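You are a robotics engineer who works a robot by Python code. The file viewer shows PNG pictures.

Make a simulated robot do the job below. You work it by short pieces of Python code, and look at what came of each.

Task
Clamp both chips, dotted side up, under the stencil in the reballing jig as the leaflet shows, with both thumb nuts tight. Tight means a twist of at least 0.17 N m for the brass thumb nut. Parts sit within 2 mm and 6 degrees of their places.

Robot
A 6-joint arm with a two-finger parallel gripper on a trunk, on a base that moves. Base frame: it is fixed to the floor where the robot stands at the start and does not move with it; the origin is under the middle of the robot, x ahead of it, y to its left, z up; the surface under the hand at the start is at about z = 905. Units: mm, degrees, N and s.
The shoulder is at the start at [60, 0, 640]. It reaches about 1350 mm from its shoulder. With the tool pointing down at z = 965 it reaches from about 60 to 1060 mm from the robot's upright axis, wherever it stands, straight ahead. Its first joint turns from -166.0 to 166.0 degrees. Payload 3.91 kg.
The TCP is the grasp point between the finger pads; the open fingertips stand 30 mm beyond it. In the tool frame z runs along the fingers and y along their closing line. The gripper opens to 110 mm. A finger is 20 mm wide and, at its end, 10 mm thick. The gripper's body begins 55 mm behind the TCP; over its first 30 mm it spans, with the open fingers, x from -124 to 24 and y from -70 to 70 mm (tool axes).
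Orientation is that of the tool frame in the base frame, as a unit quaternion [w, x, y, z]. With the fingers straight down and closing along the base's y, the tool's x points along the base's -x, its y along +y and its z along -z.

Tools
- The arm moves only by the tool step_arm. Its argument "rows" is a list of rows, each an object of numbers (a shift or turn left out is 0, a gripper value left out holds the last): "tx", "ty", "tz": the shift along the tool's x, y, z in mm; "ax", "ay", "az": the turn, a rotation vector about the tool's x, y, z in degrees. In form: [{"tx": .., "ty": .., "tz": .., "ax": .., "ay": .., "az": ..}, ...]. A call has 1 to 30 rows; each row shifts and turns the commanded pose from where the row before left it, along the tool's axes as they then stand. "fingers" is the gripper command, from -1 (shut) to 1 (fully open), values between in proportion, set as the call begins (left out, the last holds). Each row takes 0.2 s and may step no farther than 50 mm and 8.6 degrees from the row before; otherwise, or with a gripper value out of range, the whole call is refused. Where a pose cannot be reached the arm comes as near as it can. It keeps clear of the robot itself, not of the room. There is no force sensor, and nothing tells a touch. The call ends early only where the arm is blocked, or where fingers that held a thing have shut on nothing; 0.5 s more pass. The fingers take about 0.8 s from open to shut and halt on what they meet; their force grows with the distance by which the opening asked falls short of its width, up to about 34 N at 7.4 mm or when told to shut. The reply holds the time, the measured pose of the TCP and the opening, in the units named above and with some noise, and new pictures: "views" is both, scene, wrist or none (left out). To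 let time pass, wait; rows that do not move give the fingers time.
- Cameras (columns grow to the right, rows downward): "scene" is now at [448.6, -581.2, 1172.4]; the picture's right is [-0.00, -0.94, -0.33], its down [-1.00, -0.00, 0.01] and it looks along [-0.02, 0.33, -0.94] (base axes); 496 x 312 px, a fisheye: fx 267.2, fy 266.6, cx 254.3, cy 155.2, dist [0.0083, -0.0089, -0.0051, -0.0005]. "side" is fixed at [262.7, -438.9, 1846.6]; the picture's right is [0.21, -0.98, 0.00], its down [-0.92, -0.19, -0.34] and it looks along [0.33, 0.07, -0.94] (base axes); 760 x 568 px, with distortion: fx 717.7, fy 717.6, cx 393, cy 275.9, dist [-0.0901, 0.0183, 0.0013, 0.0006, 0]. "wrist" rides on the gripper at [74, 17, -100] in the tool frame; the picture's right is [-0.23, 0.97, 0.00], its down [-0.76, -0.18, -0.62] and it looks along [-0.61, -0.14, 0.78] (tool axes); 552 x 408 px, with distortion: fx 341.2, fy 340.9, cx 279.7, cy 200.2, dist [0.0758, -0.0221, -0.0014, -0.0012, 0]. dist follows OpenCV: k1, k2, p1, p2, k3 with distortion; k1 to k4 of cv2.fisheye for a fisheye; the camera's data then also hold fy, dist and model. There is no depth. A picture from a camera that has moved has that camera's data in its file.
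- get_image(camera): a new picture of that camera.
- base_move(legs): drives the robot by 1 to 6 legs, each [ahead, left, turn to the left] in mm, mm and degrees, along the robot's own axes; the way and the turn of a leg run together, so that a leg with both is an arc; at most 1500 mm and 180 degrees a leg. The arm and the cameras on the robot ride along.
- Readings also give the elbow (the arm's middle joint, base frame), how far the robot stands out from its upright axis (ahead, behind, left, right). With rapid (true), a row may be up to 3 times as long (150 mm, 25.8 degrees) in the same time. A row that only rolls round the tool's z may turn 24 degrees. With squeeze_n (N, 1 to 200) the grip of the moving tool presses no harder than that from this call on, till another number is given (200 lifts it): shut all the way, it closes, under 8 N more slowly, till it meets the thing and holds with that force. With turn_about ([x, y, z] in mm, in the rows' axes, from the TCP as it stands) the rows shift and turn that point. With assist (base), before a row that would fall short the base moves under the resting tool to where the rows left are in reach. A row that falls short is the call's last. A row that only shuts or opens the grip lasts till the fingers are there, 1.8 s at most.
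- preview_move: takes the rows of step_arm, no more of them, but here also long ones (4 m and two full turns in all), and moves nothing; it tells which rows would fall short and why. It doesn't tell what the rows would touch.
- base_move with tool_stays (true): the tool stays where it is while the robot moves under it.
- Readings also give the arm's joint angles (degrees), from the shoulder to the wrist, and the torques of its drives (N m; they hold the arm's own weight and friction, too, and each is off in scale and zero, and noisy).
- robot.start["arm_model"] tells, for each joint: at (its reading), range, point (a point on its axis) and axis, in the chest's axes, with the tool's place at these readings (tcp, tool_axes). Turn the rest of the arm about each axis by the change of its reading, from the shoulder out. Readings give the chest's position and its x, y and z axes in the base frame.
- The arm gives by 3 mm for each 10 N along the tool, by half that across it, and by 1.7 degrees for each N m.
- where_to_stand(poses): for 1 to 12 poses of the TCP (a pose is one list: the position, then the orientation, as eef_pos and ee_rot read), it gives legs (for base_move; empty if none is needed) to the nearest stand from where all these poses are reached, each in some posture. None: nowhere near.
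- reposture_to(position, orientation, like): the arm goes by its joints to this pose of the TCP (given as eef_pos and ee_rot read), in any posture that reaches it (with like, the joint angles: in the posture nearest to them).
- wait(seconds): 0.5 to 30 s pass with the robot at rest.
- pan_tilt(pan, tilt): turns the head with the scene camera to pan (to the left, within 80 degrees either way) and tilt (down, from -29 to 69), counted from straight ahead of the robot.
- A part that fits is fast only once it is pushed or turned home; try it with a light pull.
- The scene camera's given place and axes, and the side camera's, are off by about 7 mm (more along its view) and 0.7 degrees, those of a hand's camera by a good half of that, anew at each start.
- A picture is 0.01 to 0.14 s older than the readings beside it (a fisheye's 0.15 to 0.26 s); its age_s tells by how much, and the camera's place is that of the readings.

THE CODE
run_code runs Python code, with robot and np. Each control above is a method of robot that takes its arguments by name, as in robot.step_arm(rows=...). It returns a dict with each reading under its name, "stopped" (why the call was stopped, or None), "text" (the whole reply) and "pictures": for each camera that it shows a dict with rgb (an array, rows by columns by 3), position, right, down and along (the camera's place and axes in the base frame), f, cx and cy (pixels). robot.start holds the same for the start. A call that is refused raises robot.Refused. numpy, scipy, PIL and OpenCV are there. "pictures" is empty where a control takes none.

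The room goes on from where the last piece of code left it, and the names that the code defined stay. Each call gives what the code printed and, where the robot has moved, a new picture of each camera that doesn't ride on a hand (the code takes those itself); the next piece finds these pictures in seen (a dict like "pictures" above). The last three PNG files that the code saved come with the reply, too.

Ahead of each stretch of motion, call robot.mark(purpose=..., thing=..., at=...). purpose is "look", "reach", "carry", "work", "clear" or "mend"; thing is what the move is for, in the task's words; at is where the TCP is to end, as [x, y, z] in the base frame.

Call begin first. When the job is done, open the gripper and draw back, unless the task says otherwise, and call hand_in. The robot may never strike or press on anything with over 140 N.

Request:
begin()

```text
The code runs in /workdir/runs/start0.
time_s: 0.0
eef_pos: [340.3, -612.9, 1135.5]
ee_rot: [-0.001, 0.0, 1.0, 0.0]
grip_width: 110.0
joint angles: [65.6, 8.7, 0.0, 73.0, 0.0, 98.2, -65.6]
joint torques: [-0.16, -36.46, -0.29, -21.95, 0.21, -0.01, 0.24]
elbow: [115.7, -121.7, 1218.5]
robot x, y, heading: [2.8, -2.0, -0.3]
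stands out: [465.0, 305.0, 305.0, 684.0]
chest position: [61.6, -1.7, 640.0]
chest axes: [[1.0, 0.0, -0.0021], [0.0, 1.0, 0.0025], [0.0021, -0.0025, 1.0]]
head pan, tilt: [19.3, 0.8]
at 0 s; pictures: scene, side
```

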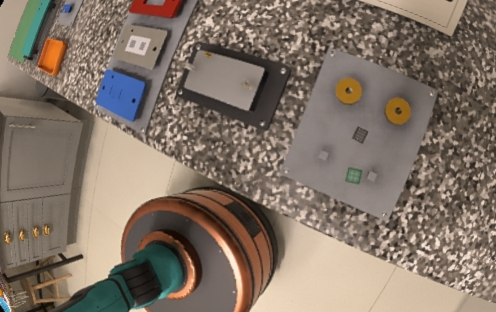

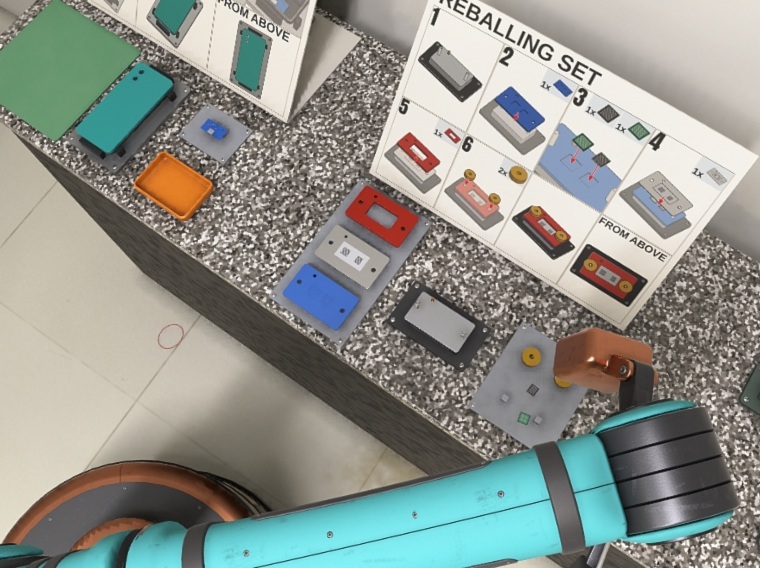

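```python
import cv2, json
from PIL import Image
s=robot.start
print(s.keys())
print(s['text'])
print(s['arm_model'])
for k,v in s['pictures'].items():
    print(k,{a:b for a,b in v.items() if a!='rgb'})
def save(img,name,scale=1,box=None):
    if box is not None:
        x0,y0,x1,y1=box; img=img[y0:y1,x0:x1]
    img=cv2.resize(img,None,fx=scale,fy=scale,interpolation=cv2.INTER_CUBIC)
    Image.fromarray(img).save(name)
r=robot.get_image(camera='wrist')
print(r['text'])
w=r['pictures']['wrist']
print({a:b for a,b in w.items() if a!='rgb'})
save(w['rgb'],'w.png',2)
save(s['pictures']['side']['rgb'],'leaf.png',3.5,(360,0,760,340))
save(s['pictures']['scene']['rgb'],'sc.png',3)
```

```text
dict_keys(['stopped', 'text', 'time_s', 'eef_pos', 'ee_rot', 'grip_width', 'joint angles', 'joint torques', 'elbow', 'robot x, y, heading', 'stands out', 'chest position', 'chest axes', 'head pan, tilt', 'pictures', 'arm_model'])
time_s: 0.0
eef_pos: [340.3, -612.9, 1135.5]
ee_rot: [-0.001, 0.0, 1.0, 0.0]
grip_width: 110.0
joint angles: [65.6, 8.7, 0.0, 73.0, 0.0, 98.2, -65.6]
joint torques: [-0.16, -36.46, -0.29, -21.95, 0.21, -0.01, 0.24]
elbow: [115.7, -121.7, 1218.5]
robot x, y, heading: [2.8, -2.0, -0.3]
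stands out: [465.0, 305.0, 305.0, 684.0]
chest position: [61.6, -1.7, 640.0]
chest axes: [[1.0, 0.0, -0.0021], [0.0, 1.0, 0.0025], [0.0021, -0.0025, 1.0]]
head pan, tilt: [19.3, 0.8]
{'at': [65.57, 8.74, 0.0, 73.01, 0.0, 98.15, -65.57], 'range': [[-164.0, 164.0], [-84.0, 118.0], [0.0, 0.0], [2.0, 147.0], [-164.0, 164.0], [-115.0, 115.0], [-172.0, 172.0]], 'point': [[-1.0, 1.2, -149.4], [-1.3, 1.6, 0.6], [9.5, -22.5, 176.5], [53.6, -120.5, 580.0], [122.4, -272.1, 651.4], [274.6, -607.2, 706.0], [274.8, -607.5, 636.0]], 'axis': [[0.0021, -0.0025, -1.0], [0.9105, 0.4136, 0.0009], [0.0, 0.0, 0.0], [0.9105, 0.4136, 0.0009], [0.409, -0.9007, 0.1466], [0.9105, 0.4136, 0.0009], [0.0029, -0.0041, -1.0]], 'slides': [False, False, False, False, False, False, False], 'tcp': [275.1, -608.0, 501.0], 'tool_axes': [[-1.0, 0.0, -0.0029], [0.0, 1.0, -0.0041], [0.0029, -0.0041, -1.0]]}
scene {'position': array([ 448.6, -581.2, 1172.4]), 'right': array([-4.000e-04, -9.434e-01, -3.317e-01]), 'down': array([-0.9999, -0.0046,  0.0145]), 'along': array([-0.0152,  0.3317, -0.9433]), 'f': 267.2, 'cx': 254.3, 'cy': 155.2, 'fy': 266.6, 'dist': array([ 0.0083, -0.0089, -0.0051, -0.0005]), 'model': 'fisheye', 'age_s': 0.23}
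wrist {'position': array([ 266. , -595.6, 1235.7]), 'right': array([0.2268, 0.9739, 0.0017]), 'down': array([ 0.7629, -0.1788,  0.6213]), 'along': array([ 0.6055, -0.1397, -0.7836]), 'f': 341.2, 'cx': 279.7, 'cy': 200.2, 'fy': 340.9, 'dist': array([ 0.0758, -0.0221, -0.0014, -0.0012,  0.    ]), 'model': 'radial', 'age_s': 0.017}
side {'position': array([ 262.7, -438.9, 1846.6]), 'right': array([ 0.2052, -0.9787,  0.    ]), 'down': array([-0.9211, -0.1932, -0.338 ]), 'along': array([ 0.3308,  0.0694, -0.9411]), 'f': 717.7, 'cx': 393.0, 'cy': 275.9, 'fy': 717.6, 'dist': array([-0.0901,  0.0183,  0.0013,  0.0006,  0.    ]), 'model': 'radial', 'age_s': 0.021}
taken
{'position': array([ 266. , -595.6, 1235.7]), 'right': array([0.2268, 0.9739, 0.0017]), 'down': array([ 0.7629, -0.1788,  0.6213]), 'along': array([ 0.6055, -0.1397, -0.7836]), 'f': 341.2, 'cx': 279.7, 'cy': 200.2, 'fy': 340.9, 'dist': array([ 0.0758, -0.0221, -0.0014, -0.0012,  0.    ]), 'model': 'radial', 'age_s': 0.017}
at 0 s; pictures: w.png, leaf.png, sc.png
```

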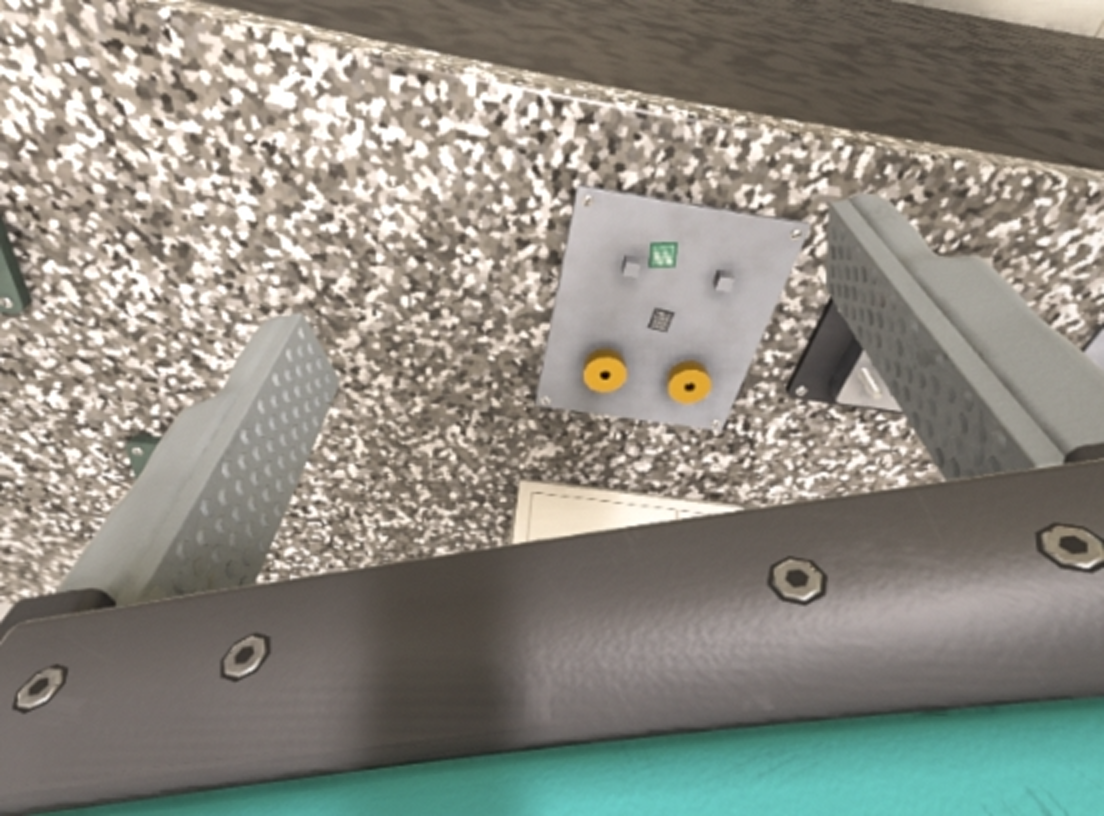

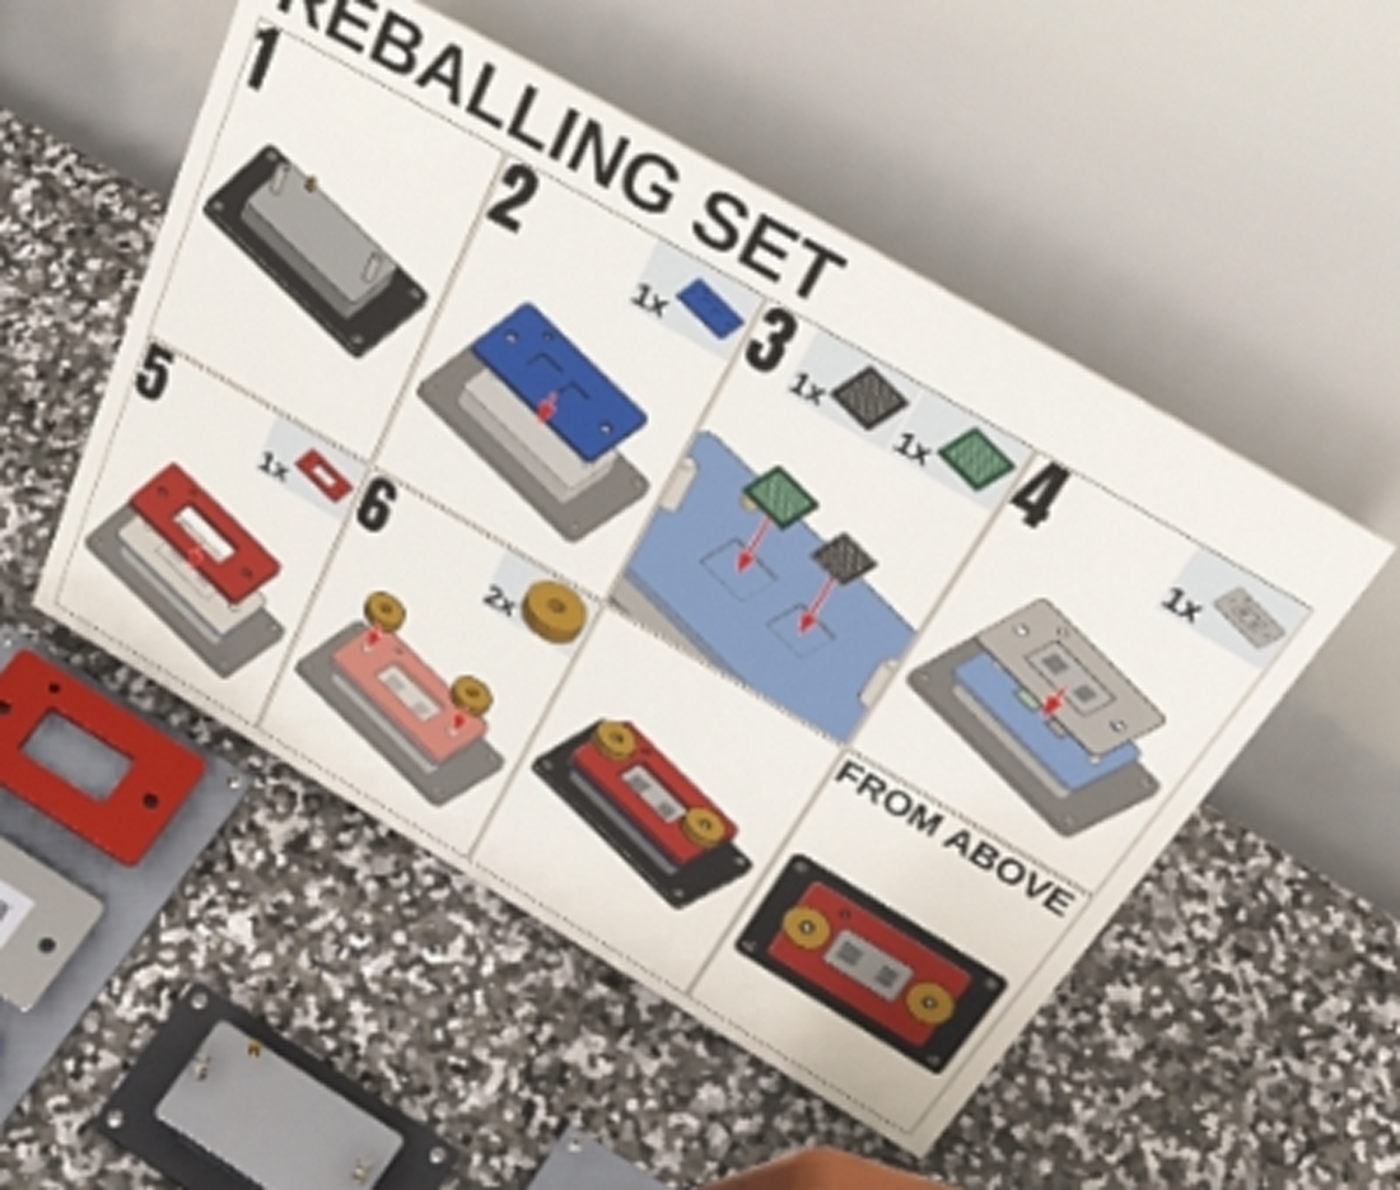

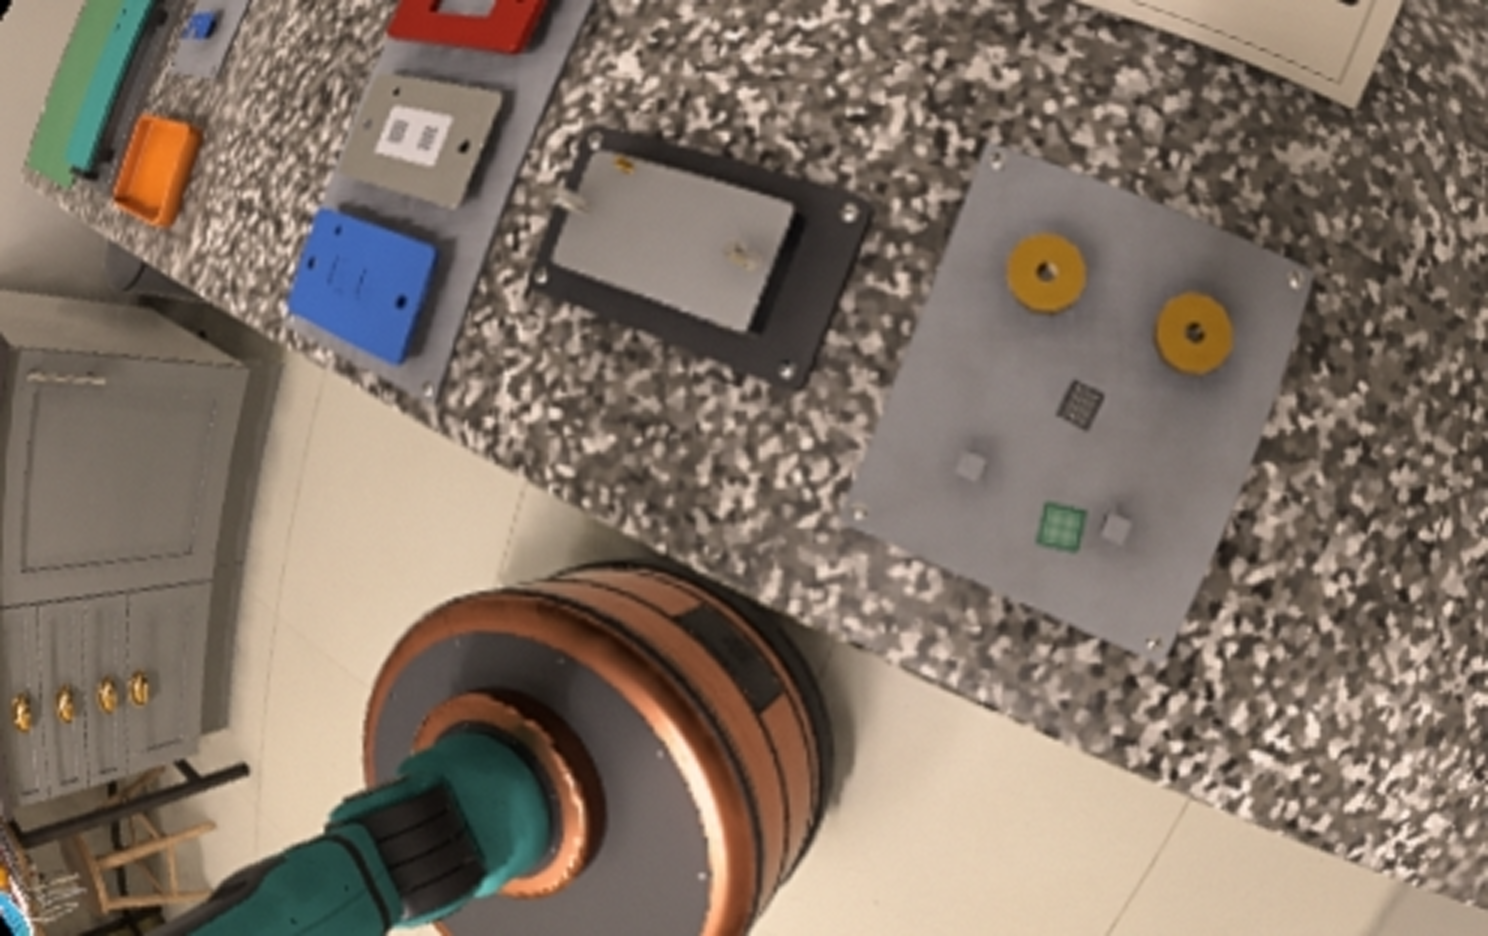

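```python
def grab(cam,n=6):
    ims=[];ps=[]
    for i in range(n):
        p=robot.get_image(camera=cam)['pictures'][cam]; ims.append(p['rgb'].astype(np.float32)); ps.append(p)
    p=dict(ps[-1]); p['rgbf']=np.mean(ims,0); p['rgb']=np.clip(p['rgbf']+.5,0,255).astype(np.uint8)
    for k in ['position','right','down','along']:
        p[k]=np.mean([q[k] for q in ps],0)
    return p
import time
t=time.time()
S0=grab('side',10); C0=grab('scene',10); W0=grab('wrist',10)
print(time.time()-t)
print(robot.get_image(camera='side'))
save(S0['rgb'],'a.png',7,(270,170,440,350))
save(S0['rgb'],'b.png',6,(380,270,600,450))
save(S0['rgb'],'c.png',8,(520,70,680,230))
```

```text
13.241349458694458
{'stopped': None, 'text': 'taken', 'taken': '', 'pictures': {'side': {'position': array([ 262.7, -438.9, 1846.6]), 'right': array([ 0.2052, -0.9787,  0.    ]), 'down': array([-0.9211, -0.1932, -0.338 ]), 'along': array([ 0.3308,  0.0694, -0.9411]), 'f': 717.7, 'cx': 393.0, 'cy': 275.9, 'fy': 717.6, 'dist': array([-0.0901,  0.0183,  0.0013,  0.0006,  0.    ]), 'model': 'radial', 'age_s': 0.021, 'rgb': array([[[149, 146, 134],
        [150, 146, 135],
        [151, 146, 136],
        ...,
        [229, 225, 214],
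        [229, 225, 215],
        [231, 226, 215]],

       [[148, 145, 133],
        [149, 144, 133],
        [151, 145, 134],
        ...,
        [229, 225, 214],
        [229, 225, 214],
        [229, 224, 213]],

       [[145, 141, 129],
        [147, 142, 131],
        [150, 144, 134],
        ...,
        [230, 225, 214],
        [229, 225, 213],
        [229, 224, 213]],

       ...,

       [[ 53,  51,  52],
        [ 52,  51,  51],
        [ 51,  50,  51],
        ...,
        [222, 213, 206],
        [212, 203, 196],
        [147, 138, 132]],

       [[ 50,  49,  49],
        [ 50,  49,  49],
        [ 48,  47,  47],
        ...,
        [255, 253, 247],
        [218, 211, 205],
        [129, 122, 116]],

       [[ 49,  47,  48],
        [ 48,  46,  46],
        [ 47,  45,  46],
        ...,
        [255, 255, 255],
        [219, 213, 208],
        [127, 120, 115]]], shape=(568, 760, 3), dtype=uint8)}}}
at 0 s; pictures: a.png, b.png, c.png
```

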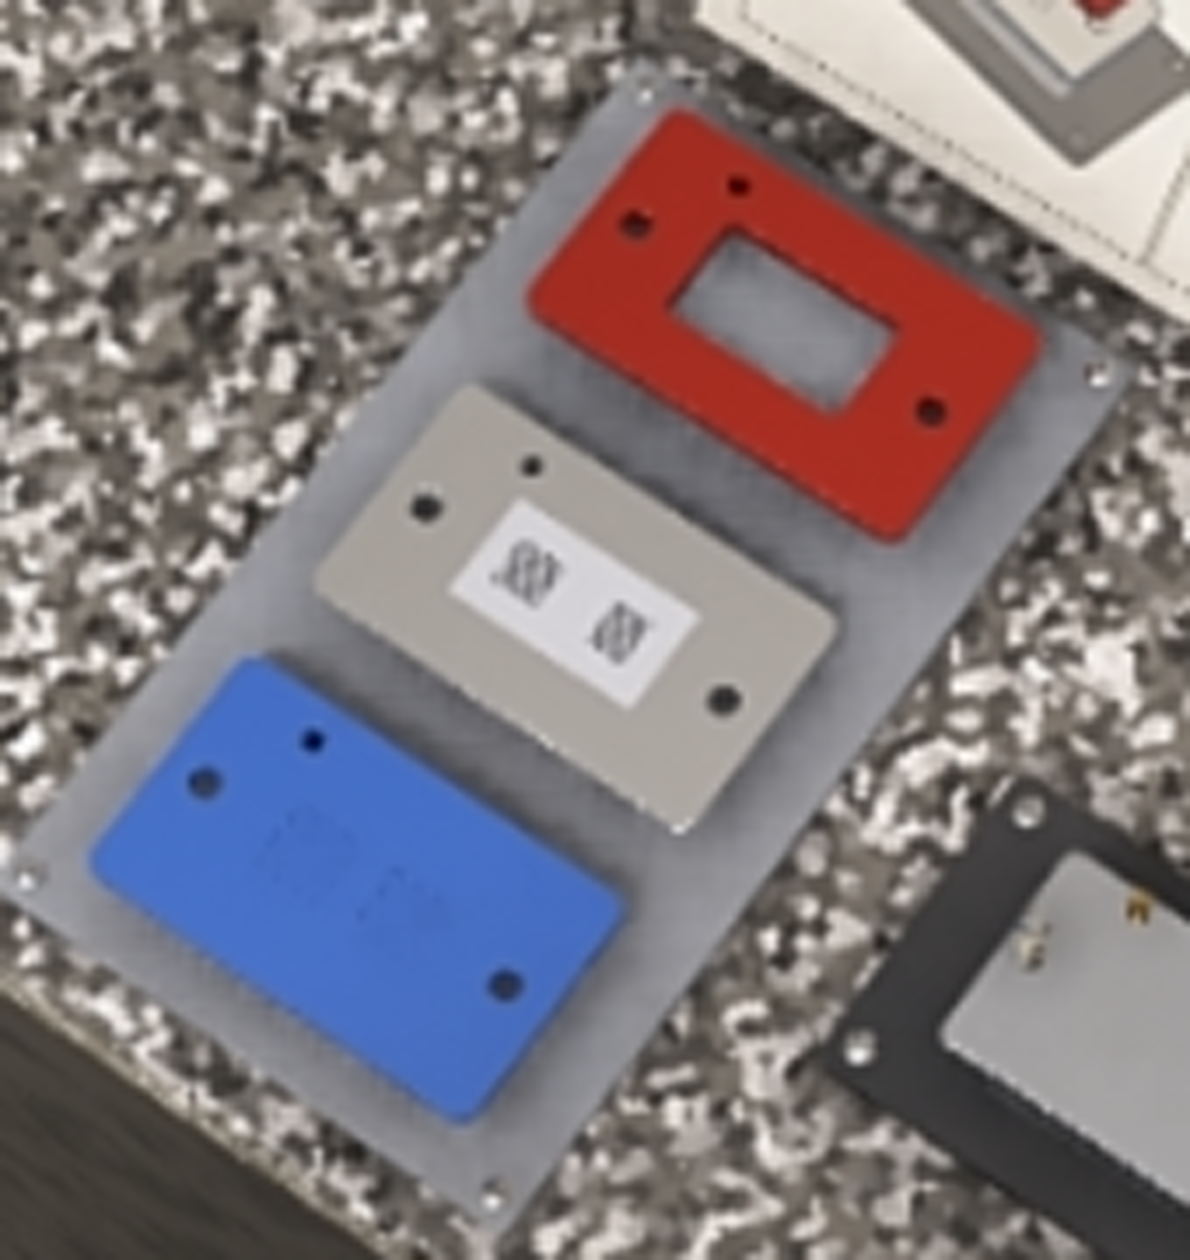

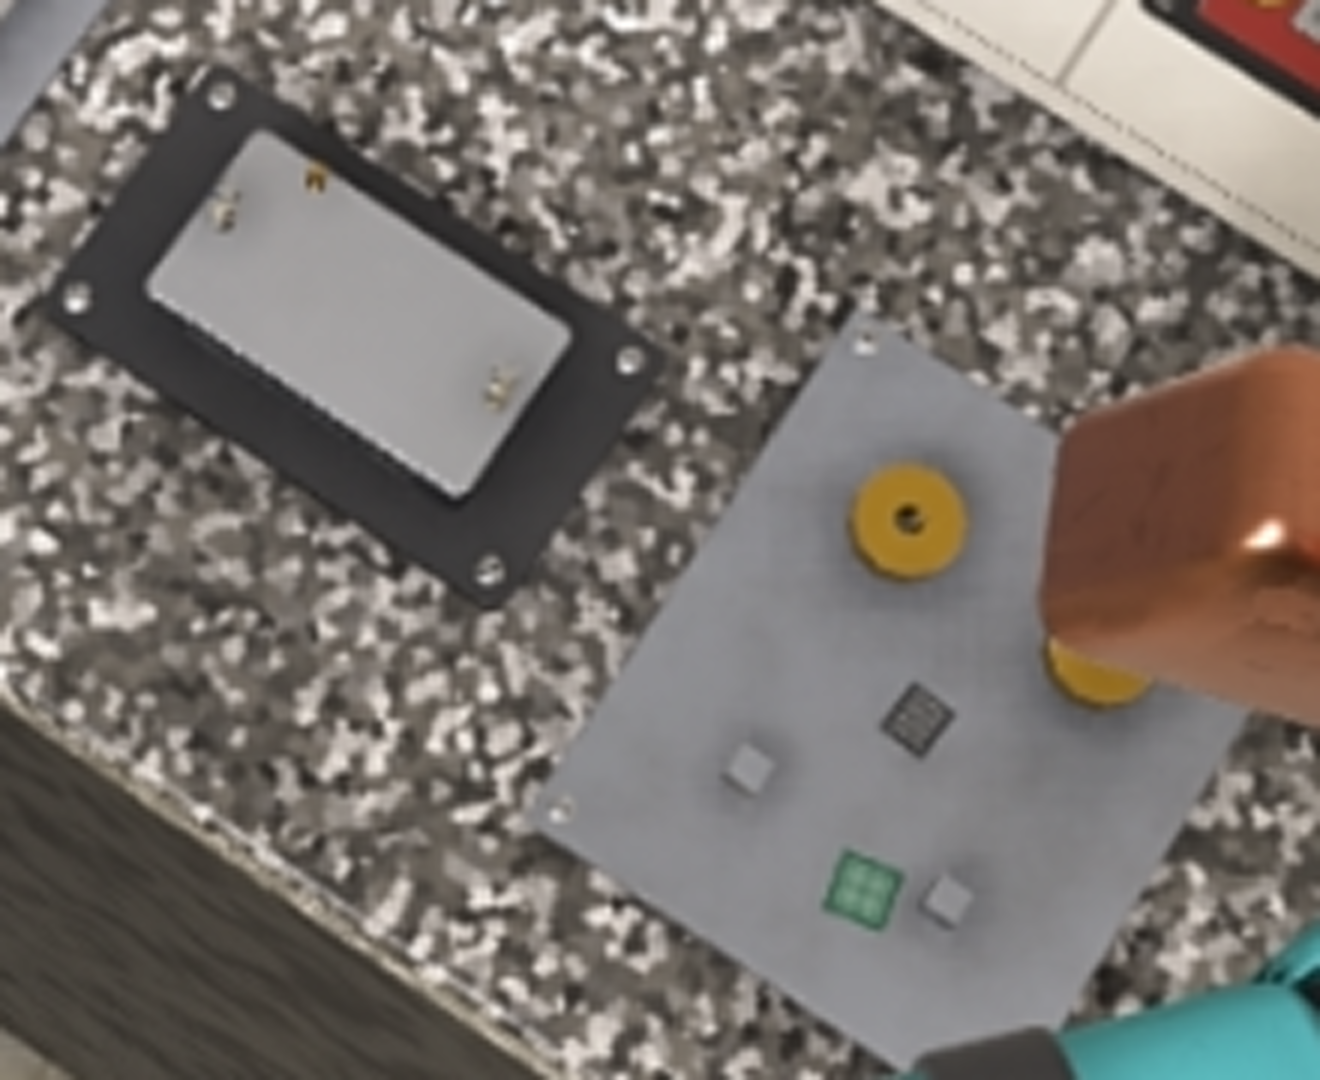

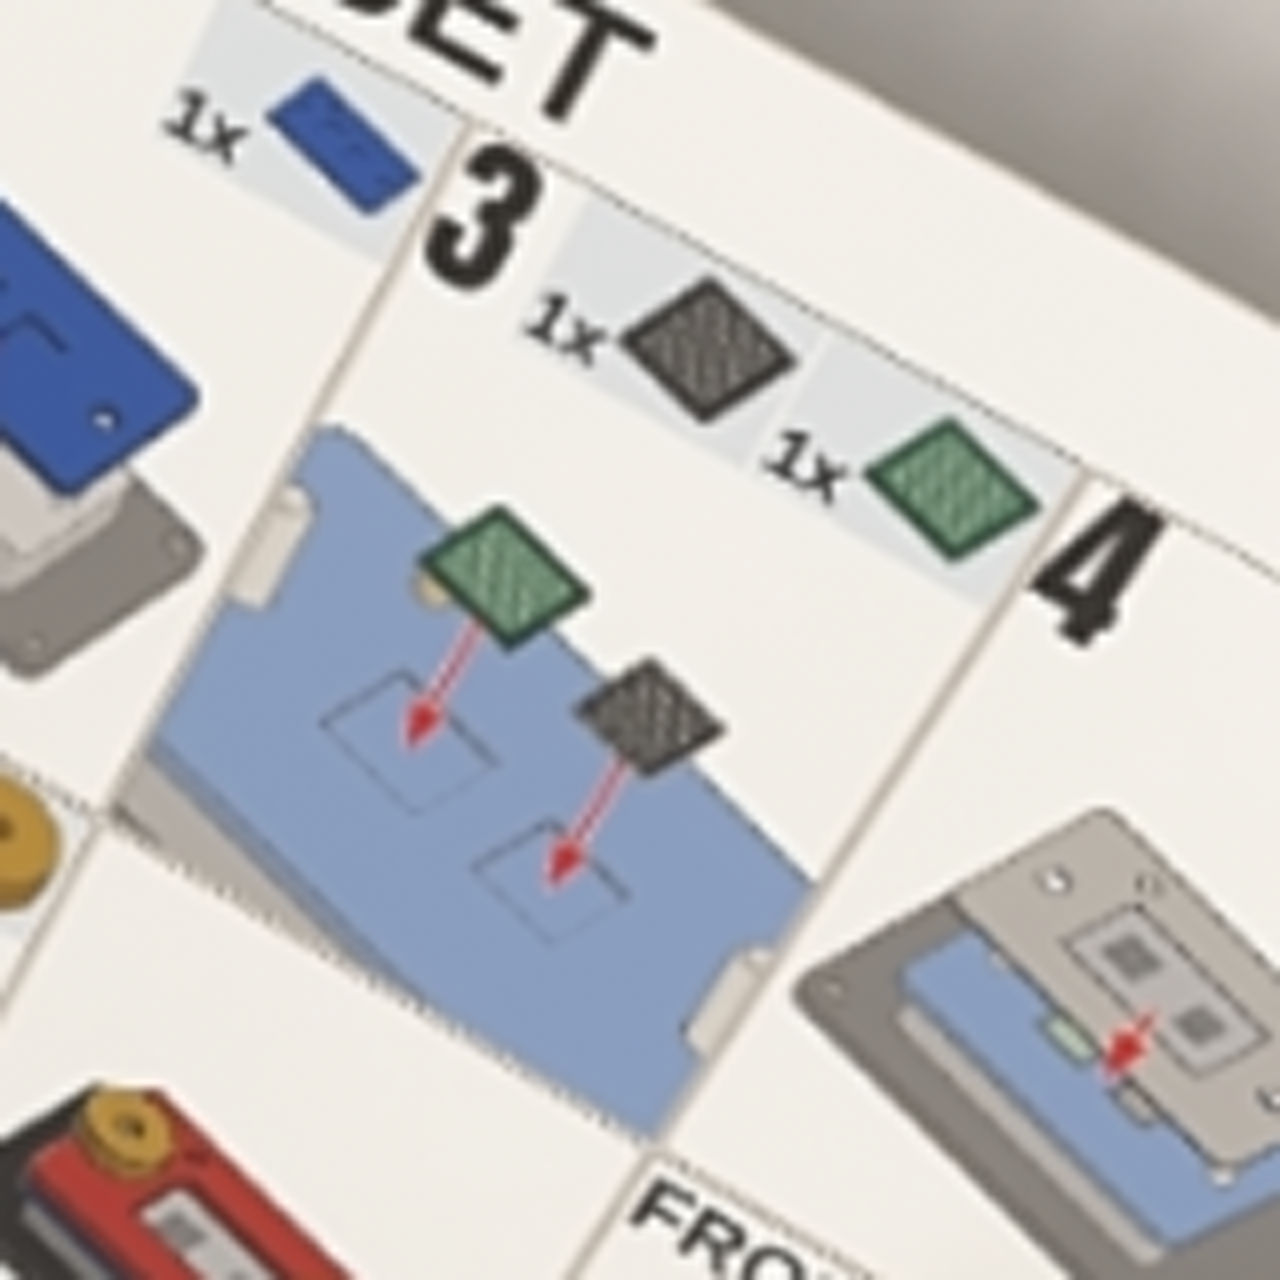

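```python
from scipy.spatial.transform import Rotation as Rot
from scipy.optimize import least_squares
def camR(p):
    R=np.array([p['right'],p['down'],p['along']],float).T
    u,_,vt=np.linalg.svd(R); return u@vt
def Kof(p): return np.array([[p['f'],0,p['cx']],[0,p['fy'],p['cy']],[0,0,1.]])
def proj_c(p,Xc):
    x=Xc[...,0]/Xc[...,2]; y=Xc[...,1]/Xc[...,2]; d=p['dist']
    if p['model']=='fisheye':
        rr=np.hypot(Xc[...,0],Xc[...,1])+1e-12; th=np.arctan2(rr,Xc[...,2])
        td=th*(1+d[0]*th**2+d[1]*th**4+d[2]*th**6+d[3]*th**8)
        xd=Xc[...,0]/rr*td; yd=Xc[...,1]/rr*td
    else:
        r2=x*x+y*y; k=1+d[0]*r2+d[1]*r2**2+d[4]*r2**3
        xd=x*k+2*d[2]*x*y+d[3]*(r2+2*x*x); yd=y*k+d[2]*(r2+2*y*y)+2*d[3]*x*y
    return np.stack([p['f']*xd+p['cx'],p['fy']*yd+p['cy']],-1)
def proj(p,X):
    return proj_c(p,(np.asarray(X,float)-p['position'])@camR(p))
def ray_c(p,uv):
    uv=np.asarray(uv,float).reshape(-1,1,2)
    if p['model']=='fisheye': n=cv2.fisheye.undistortPoints(uv,Kof(p),p['dist'].reshape(4,1))
    else: n=cv2.undistortPointsIter(uv,Kof(p),p['dist'],None,None,(cv2.TERM_CRITERIA_COUNT|cv2.TERM_CRITERIA_EPS,50,1e-9))
    n=n.reshape(-1,2); v=np.c_[n,np.ones(len(n))]
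    return v/np.linalg.norm(v,axis=1)[:,None]
def ray(p,uv): return ray_c(p,uv)@camR(p).T
def onz(p,uv,z):
    v=ray(p,uv); return p['position']+v*((z-p['position'][2])/v[:,2])[:,None]
def tri(obs):
    A=np.zeros((3,3));b=np.zeros(3)
    for p,uv in obs:
        v=ray(p,uv)[0]; M=np.eye(3)-np.outer(v,v); A+=M; b+=M@p['position']
    X=np.linalg.solve(A,b)
    return X,[np.round(proj(p,X)-uv,1) for p,uv in obs]
def ortho(p,c,z,half,res,ang=0):
    # image: right = e1 , down = e2 ; ang=0: right=-y, down=-x
    a=np.radians(ang); ex=np.array([np.cos(a),np.sin(a),0]); ey=np.array([-np.sin(a),np.cos(a),0])
    hw,hh=(half,half) if np.isscalar(half) else half
    u=np.arange(-hw,hw,res); v=np.arange(-hh,hh,res)
    U,V=np.meshgrid(u,v)
    X=np.array([c[0],c[1],z])-U[...,None]*ey-V[...,None]*ex
    Xc=(X-p['position'])@camR(p)
    m=proj_c(p,Xc).astype(np.float32)
    if p['model']!='fisheye':
        bad=(Xc[...,2]<=0)|(np.hypot(Xc[...,0],Xc[...,1])>1.3*Xc[...,2]); m[bad]=-100
    return cv2.remap(p['rgb'],m[...,0],m[...,1],cv2.INTER_CUBIC)
np.set_printoptions(precision=2,suppress=True,linewidth=160)
ims=[ortho(p,(480,-480),905,(270,170),0.45) for p in (S0,C0,W0)]
for i,im in enumerate(ims): save(im,f'o{i}.png')
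```

```text
at 0 s; pictures: o0.png, o1.png, o2.png
```

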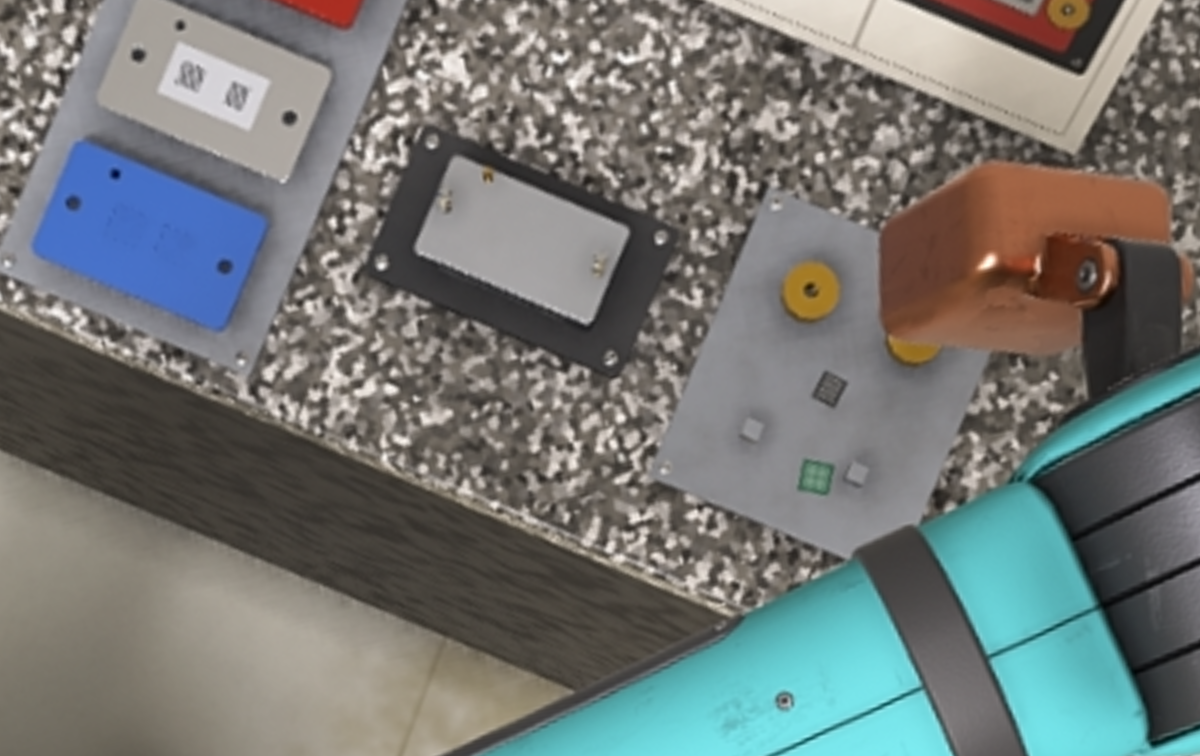

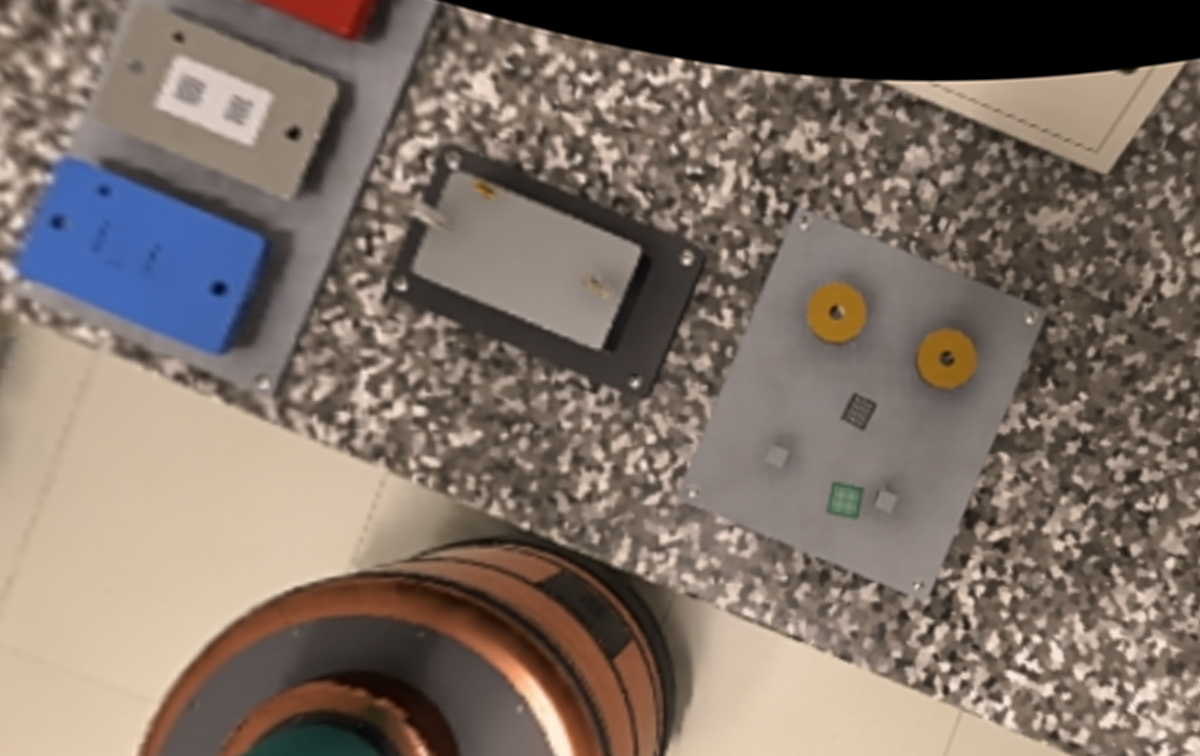

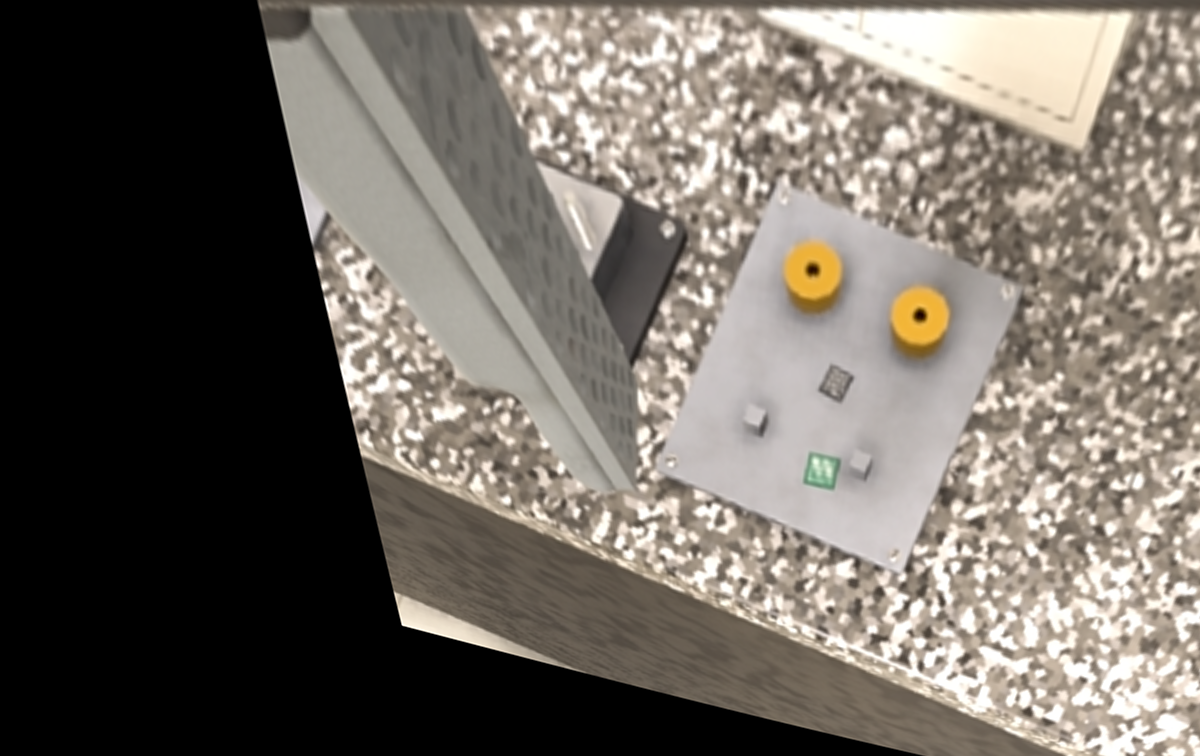

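```python
from scipy import ndimage as ndi
from scipy.sparse import lil_matrix
VIEWS=[]   # raw views
CAL={'side':np.zeros(6),'scene':np.zeros(6),'wrist':np.zeros(6)}
ZT=[905.]
def addview(p,cam,name):
    v=dict(p); v['cam']=cam; v['name']=name; v['dv']=np.zeros(6); v['R0']=camR(p); v['p0']=np.array(p['position'],float)
    VIEWS.append(v); upd(v); return v
def pose_of(v,cal,dv):
    R=v['R0']@Rot.from_rotvec(np.radians(cal[3:])).as_matrix()
    t=v['p0']+v['R0']@cal[:3]
    Rd=Rot.from_rotvec(np.radians(dv[3:])).as_matrix()
    return Rd@R,t+dv[:3]
def upd(v):
    R,t=pose_of(v,CAL[v['cam']],v['dv'])
    v['position']=t; v['right'],v['down'],v['along']=R.T
def gray(im): return cv2.cvtColor(im,cv2.COLOR_RGB2GRAY).astype(np.float32)
GC=(560,-450); GH=(420,260); GRES=0.5
def g2w(col,row): return np.stack([GC[0]-(row*GRES-GH[1]),GC[1]-(col*GRES-GH[0]),np.full(np.shape(row),ZT[0])],-1)
def prep(v):
    im=ortho(v,GC,ZT[0],GH,GRES); g=gray(im)
    g1=cv2.GaussianBlur(g,(0,0),1.0)
    m=cv2.blur(g1,(17,17)); sd=np.sqrt(np.maximum(cv2.blur(g1*g1,(17,17))-m*m,0))
    hsv=cv2.cvtColor(im,cv2.COLOR_RGB2HSV)
    ok=(sd/(m+5)>0.075)&(im.max(-1)>3)&(cv2.blur(hsv[...,1],(5,5))<110)
    return g1,ok
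def subpix(r):
    _,mx,_,(x,y)=cv2.minMaxLoc(r)
    if x==0 or y==0 or x==r.shape[1]-1 or y==r.shape[0]-1: return None
    n=r[y-1:y+2,x-1:x+2].astype(float)
    g=np.array([n[1,2]-n[1,0],n[2,1]-n[0,1]])/2
    hxy=(n[2,2]+n[0,0]-n[0,2]-n[2,0])/4
    H=np.array([[n[1,2]+n[1,0]-2*n[1,1],hxy],[hxy,n[2,1]+n[0,1]-2*n[1,1]]])
    if np.linalg.det(H)<=0: return None
    d=-np.linalg.solve(H,g)
    if np.abs(d).max()>1: return None
    ev=np.linalg.eigvalsh(-H)
    if ev[0]/ev[1]<0.12: return None
    return x+d[0],y+d[1],mx
def match(views,sr=40,hp=18,step=30,thr=0.8):
    P=[prep(v) for v in views]
    OK=[cv2.blur(o.astype(np.float32),(2*hp+9,2*hp+9))>0.995 for g,o in P]
    H,W=P[0][0].shape; tracks=[]
    for r in range(hp+sr+1,H-hp-sr-1,step):
        for c in range(hp+sr+1,W-hp-sr-1,step):
            idx=[i for i in range(len(views)) if OK[i][r,c]]
            if len(idx)<2: continue
            X=g2w(np.array(c),np.array(r))
            gsd={}
            for i in idx:
                d=X-views[i]['position']; L=np.linalg.norm(d); gsd[i]=L/views[i]['f']/np.sqrt(abs(d[2])/L)
            idx=[i for i in idx if gsd[i]<2.2]
            if len(idx)<2: continue
            ref=min(idx,key=lambda i:abs(gsd[i]-0.8))
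            T=P[ref][0][r-hp:r+hp+1,c-hp:c+hp+1]
            ob=[(views[ref]['name'],proj(views[ref],X))]
            for i in idx:
                if i==ref: continue
                res=cv2.matchTemplate(P[i][0][r-hp-sr:r+hp+sr+1,c-hp-sr:c+hp+sr+1],T,cv2.TM_CCOEFF_NORMED)
                s=subpix(res)
                if s is None or s[2]<thr: continue
                ob.append((views[i]['name'],proj(views[i],g2w(np.array(c+s[0]-sr),np.array(r+s[1]-sr)))))
            if len(ob)>1: tracks.append((X[:2].copy(),ob))
    return tracks
PRI={'side':np.array([5,5,10,.5,.5,.5]),'scene':np.array([5,5,10,.5,.5,.5]),'wrist':np.array([3,3,5,.3,.3,.3])}
def BA(views,tracks,dvs=(0.15,0.03),spx=0.25,verbose=True):
    cams=list(CAL); names=[v['name'] for v in views]; nv=len(views); nt=len(tracks); nc=len(cams)
    ob={n:([],[]) for n in names}
    for k,(X,o) in enumerate(tracks):
        for n,uv in o:
            if n in ob: ob[n][0].append(k); ob[n][1].append(uv)
    rays={};wts={}
    X0=np.array([t[0] for t in tracks])
    for v in views:
        n=v['name']; ob[n]=(np.array(ob[n][0],int),np.array(ob[n][1]).reshape(-1,2))
        if len(ob[n][0]):
            rays[n]=ray_c(v,ob[n][1]); d=np.c_[X0[ob[n][0]],np.full(len(ob[n][0]),ZT[0])]-v['position']; L=np.linalg.norm(d,axis=1)
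            wts[n]=1/(spx*L/v['f']/np.sqrt(np.abs(d[:,2])/L))
    sd=np.array([dvs[0]]*3+[dvs[1]]*3)
    def f(x,full=False):
        cal={c:x[6*i:6*i+6] for i,c in enumerate(cams)}; z=x[6*nc]; dv=x[6*nc+1:].reshape(-1,6)
        S=np.zeros((nt,2));Wt=np.zeros(nt)+1e-12;PP={}
        for i,v in enumerate(views):
            n=v['name']
            if n not in rays: continue
            R,t=pose_of(v,cal[v['cam']],dv[i]); d=rays[n]@R.T
            Pn=t[:2]+d[:,:2]*((z-t[2])/d[:,2])[:,None]; PP[n]=Pn
            w=wts[n]**2*rw[n]; np.add.at(S,ob[n][0],Pn*w[:,None]); np.add.at(Wt,ob[n][0],w)
        M=S/Wt[:,None]
        e={n:(PP[n]-M[ob[n][0]])*wts[n][:,None] for n in PP}
        if full: return e
        out=[(e[n]*np.sqrt(rw[n])[:,None]).ravel() for n in e]
        out+=[cal[c]/PRI[c] for c in cams]+[[(z-905)/5]]+[dv[i]/(sd*v.get('loose',1) if v['cam']!='side' else 1e-3) for i,v in enumerate(views)]
        return np.concatenate(out)
    x=np.concatenate([CAL[c] for c in cams]+[[ZT[0]]]+[v['dv'] for v in views])
    rw={n:np.ones(len(ob[n][0])) for n in rays}
    for it in range(4):
        s=least_squares(f,x,method='lm' ,max_nfev=20*len(x)); x=s.x
        e=f(x,True)
        rw={n:1/(1+(np.linalg.norm(e[n],axis=1)/1.5)**2)**2 for n in e}
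    cov=np.linalg.inv(s.jac.T@s.jac); sig=np.sqrt(np.diag(cov))
    for i,c in enumerate(cams): CAL[c]=x[6*i:6*i+6].copy()
    ZT[0]=x[6*nc]
    for i,v in enumerate(views): v['dv']=x[6*nc+1+6*i:6*nc+7+6*i].copy()
    for v in VIEWS: upd(v)
    if verbose:
        for i,c in enumerate(cams): print(c,CAL[c],'+-',sig[6*i:6*i+6])
        print('ZT',ZT[0],sig[6*nc])
        for v in views:
            n=v['name']; print(n,len(ob[n][0]),'med',np.round(np.median(np.linalg.norm(e[n],axis=1)),2) if n in e else None,v['dv'])
S0=addview(S0,'side','S0');C0=addview(C0,'scene','C0');W0=addview(W0,'wrist','W0')
t=time.time();tr=match(VIEWS,sr=45);print(len(tr),time.time()-t)
BA(VIEWS,tr)
tr=match(VIEWS,sr=6,step=20);print(len(tr))
BA(VIEWS,tr)
for i in range(3):
    p=robot.get_image(camera='wrist')['pictures']['wrist']; print(p['position'],p['along']*100)
```

```text
210 1.5317692756652832
side [ 3.69  0.99  5.12 -0.08  0.14  0.23] +- [3.15 3.28 7.4  0.15 0.16 0.22]
scene [-9.05 -7.41  4.33  0.22  0.21  0.32] +- [2.49 2.86 2.83 0.11 0.07 0.22]
wrist [-2.46 -2.01 -3.09 -0.16  0.15 -0.05] +- [2.43 2.36 3.31 0.06 0.15 0.18]
ZT 905.7151151316461 3.840506031742068
S0 140 med 0.09 [ 0. -0. -0. -0.  0. -0.]
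C0 161 med 0.08 [ 0.01  0.01  0.   -0.   -0.   -0.  ]
W0 169 med 0.1 [-0.01 -0.   -0.    0.   -0.    0.  ]
528
side [ 3.61  2.07  6.37 -0.02  0.16  0.23] +- [2.87 3.   7.32 0.09 0.12 0.22]
scene [-9.11 -7.53  4.34  0.22  0.24  0.32] +- [2.46 2.8  2.82 0.09 0.05 0.22]
wrist [-2.37 -1.73 -2.82 -0.15  0.15 -0.05] +- [2.41 2.33 3.31 0.04 0.15 0.18]
ZT 906.1063578006889 3.832152631608255
S0 351 med 0.1 [-0. -0. -0. -0.  0. -0.]
C0 425 med 0.08 [ 0.01  0.01  0.   -0.   -0.   -0.  ]
W0 416 med 0.09 [-0.01 -0.   -0.    0.   -0.    0.  ]
[ 266.  -595.6 1235.7] [ 60.55 -13.97 -78.36]
[ 266.  -595.6 1235.7] [ 60.55 -13.97 -78.36]
[ 266.  -595.6 1235.7] [ 60.55 -13.97 -78.36]
at 0 s; pictures: none, as the robot has not moved
```

```python
ANG=-23.0
def E(ang):
    a=np.radians(ang); return np.array([np.cos(a),np.sin(a),0]),np.array([-np.sin(a),np.cos(a),0])
def orthog(p,c,z,half,res,ang=ANG,tick=10):
    im=ortho(p,c,z,half,res,ang).copy()
    hw,hh=(half,half) if np.isscalar(half) else half
    for u in np.arange(-(hw//tick)*tick,hw,tick):
        x=int(round((u+hw)/res)); cv2.line(im,(x,0),(x,8),(255,255,0),1); cv2.putText(im,'%d'%-u,(x-8,20),0,0.35,(255,255,0),1)
        for v in np.arange(-(hh//tick)*tick,hh,tick):
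            y=int(round((v+hh)/res)); cv2.circle(im,(x,y),1,(255,0,255),-1)
    for v in np.arange(-(hh//tick)*tick,hh,tick):
        y=int(round((v+hh)/res)); cv2.line(im,(0,y),(8,y),(255,255,0),1); cv2.putText(im,'%d'%-v,(10,y+4),0,0.35,(255,255,0),1)
    return im
def A(x,y): return np.array([270+(x+.5)/7-.5,170+(y+.5)/7-.5])
def B(x,y): return np.array([380+(x+.5)/6-.5,270+(y+.5)/6-.5])
def Cc(x,y): return np.array([(x+.5)/3-.5,(y+.5)/3-.5])
def Ww(x,y): return np.array([(x+.5)/2-.5,(y+.5)/2-.5])
pts={'blueL':[(S0,A(204,782)),(C0,Cc(311,262))],'blueR':[(S0,A(505,985)),(C0,Cc(401,302))],'blueP':[(S0,A(313,740)),(C0,Cc(338,231))],
'stR':[(S0,A(723,700)),(C0,Cc(464,146))],'stP':[(S0,A(531,466)),(C0,Cc(396,92))],
'nut1':[(S0,B(909,519)),(C0,Cc(1047,271)),(W0,Ww(689,386))],'nut2':[(C0,Cc(1195,332)),(W0,Ww(605,375))],
'black':[(S0,B(917,720)),(C0,Cc(1081,405)),(W0,Ww(660,319))],'green':[(S0,B(863,890)),(C0,Cc(1062,527)),(W0,Ww(663,254))],
'cube1':[(S0,B(749,768)),(C0,Cc(971,467)),(W0,Ww(724,282))],'cube2':[(S0,B(948,898)),(C0,Cc(1117,528)),(W0,Ww(631,268))],
'trayscrew':[(S0,B(562,809)),(C0,Cc(860,514)),(W0,Ww(796,233))],
'jigscrew':[(S0,B(629,360)),(C0,Cc(849,212)),(W0,Ww(801,391))],
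'jigc1':[(S0,B(458,499)),(C0,Cc(747,333))],'jigc2':[(S0,B(574,329)),(C0,Cc(796,205))],'jigc3':[(S0,B(145,288)),(C0,Cc(551,258))],
'leafcorner':[(S0,np.array([625,331.5])),(C0,Cc(1356,107)),(W0,Ww(520,481))]}
for k,o in pts.items(): print(k,*tri(o))
save(np.vstack([orthog(p,(535,-448),926,(75,50),0.14) for p in (S0,C0)]),'a.png')
save(np.vstack([orthog(p,(540,-281),922,(75,50),0.14) for p in (S0,C0)]),'b.png')
save(S0['rgb'],'c.png',2)
```

```text
blueL [ 552.74 -253.98  923.21] [array([-0. ,  0.1]), array([-0. , -0.1])]
blueR [ 524.47 -320.31  922.84] [array([-0. ,  0.1]), array([-0. , -0.1])]
blueP [ 565.37 -272.51  922.51] [array([-0.1,  0.2]), array([-0. , -0.2])]
stR [ 590.97 -348.57  919.54] [array([ 0. , -0.1]), array([-0. ,  0.1])]
stP [ 631.32 -300.74  919.89] [array([-0.1,  0.1]), array([ 0. , -0.1])]
nut1 [ 513.5  -577.44  922.  ] [array([0.1, 0. ]), array([-0.2, -0. ]), array([-0.1,  0. ])]
nut2 [ 493.54 -623.2   923.55] [array([-0.1,  0. ]), array([-0.1,  0.1])]
black [ 472.47 -587.24  909.83] [array([0. , 0.1]), array([-0.1, -0.1]), array([-0. ,  0.1])]
green [ 433.44 -580.79  910.28] [array([-0.1,  0.1]), array([-0.3, -0. ]), array([-0.3,  0.2])]
cube1 [ 453.03 -551.84  917.32] [array([-0. ,  0.3]), array([-0. , -0.3]), array([0.1, 0.1])]
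cube2 [ 433.9  -598.08  917.16] [array([0. , 0.3]), array([-0.3, -0.2]), array([-0.1,  0.2])]
trayscrew [ 437.37 -514.15  911.06] [array([-0.1,  0.4]), array([-0.4, -0.3]), array([-0.4,  0.3])]
jigscrew [ 539.76 -512.37  912.58] [array([ 0.2, -0. ]), array([-0.2, -0.1]), array([ 0. , -0.2])]
jigc1 [ 497.59 -479.7   924.12] [array([0. , 0.1]), array([-0. , -0.2])]
jigc2 [ 539.66 -497.98  926.61] [array([-0.1,  0.3]), array([-0. , -0.4])]
jigc3 [ 530.41 -403.64  927.9 ] [array([ 0.1, -0.3]), array([0. , 0.4])]
leafcorner [ 575.28 -697.09  912.83] [array([-1.5, -0.7]), array([0.6, 0.4]), array([-1. ,  0.2])]
at 0 s; pictures: a.png, b.png, c.png
```

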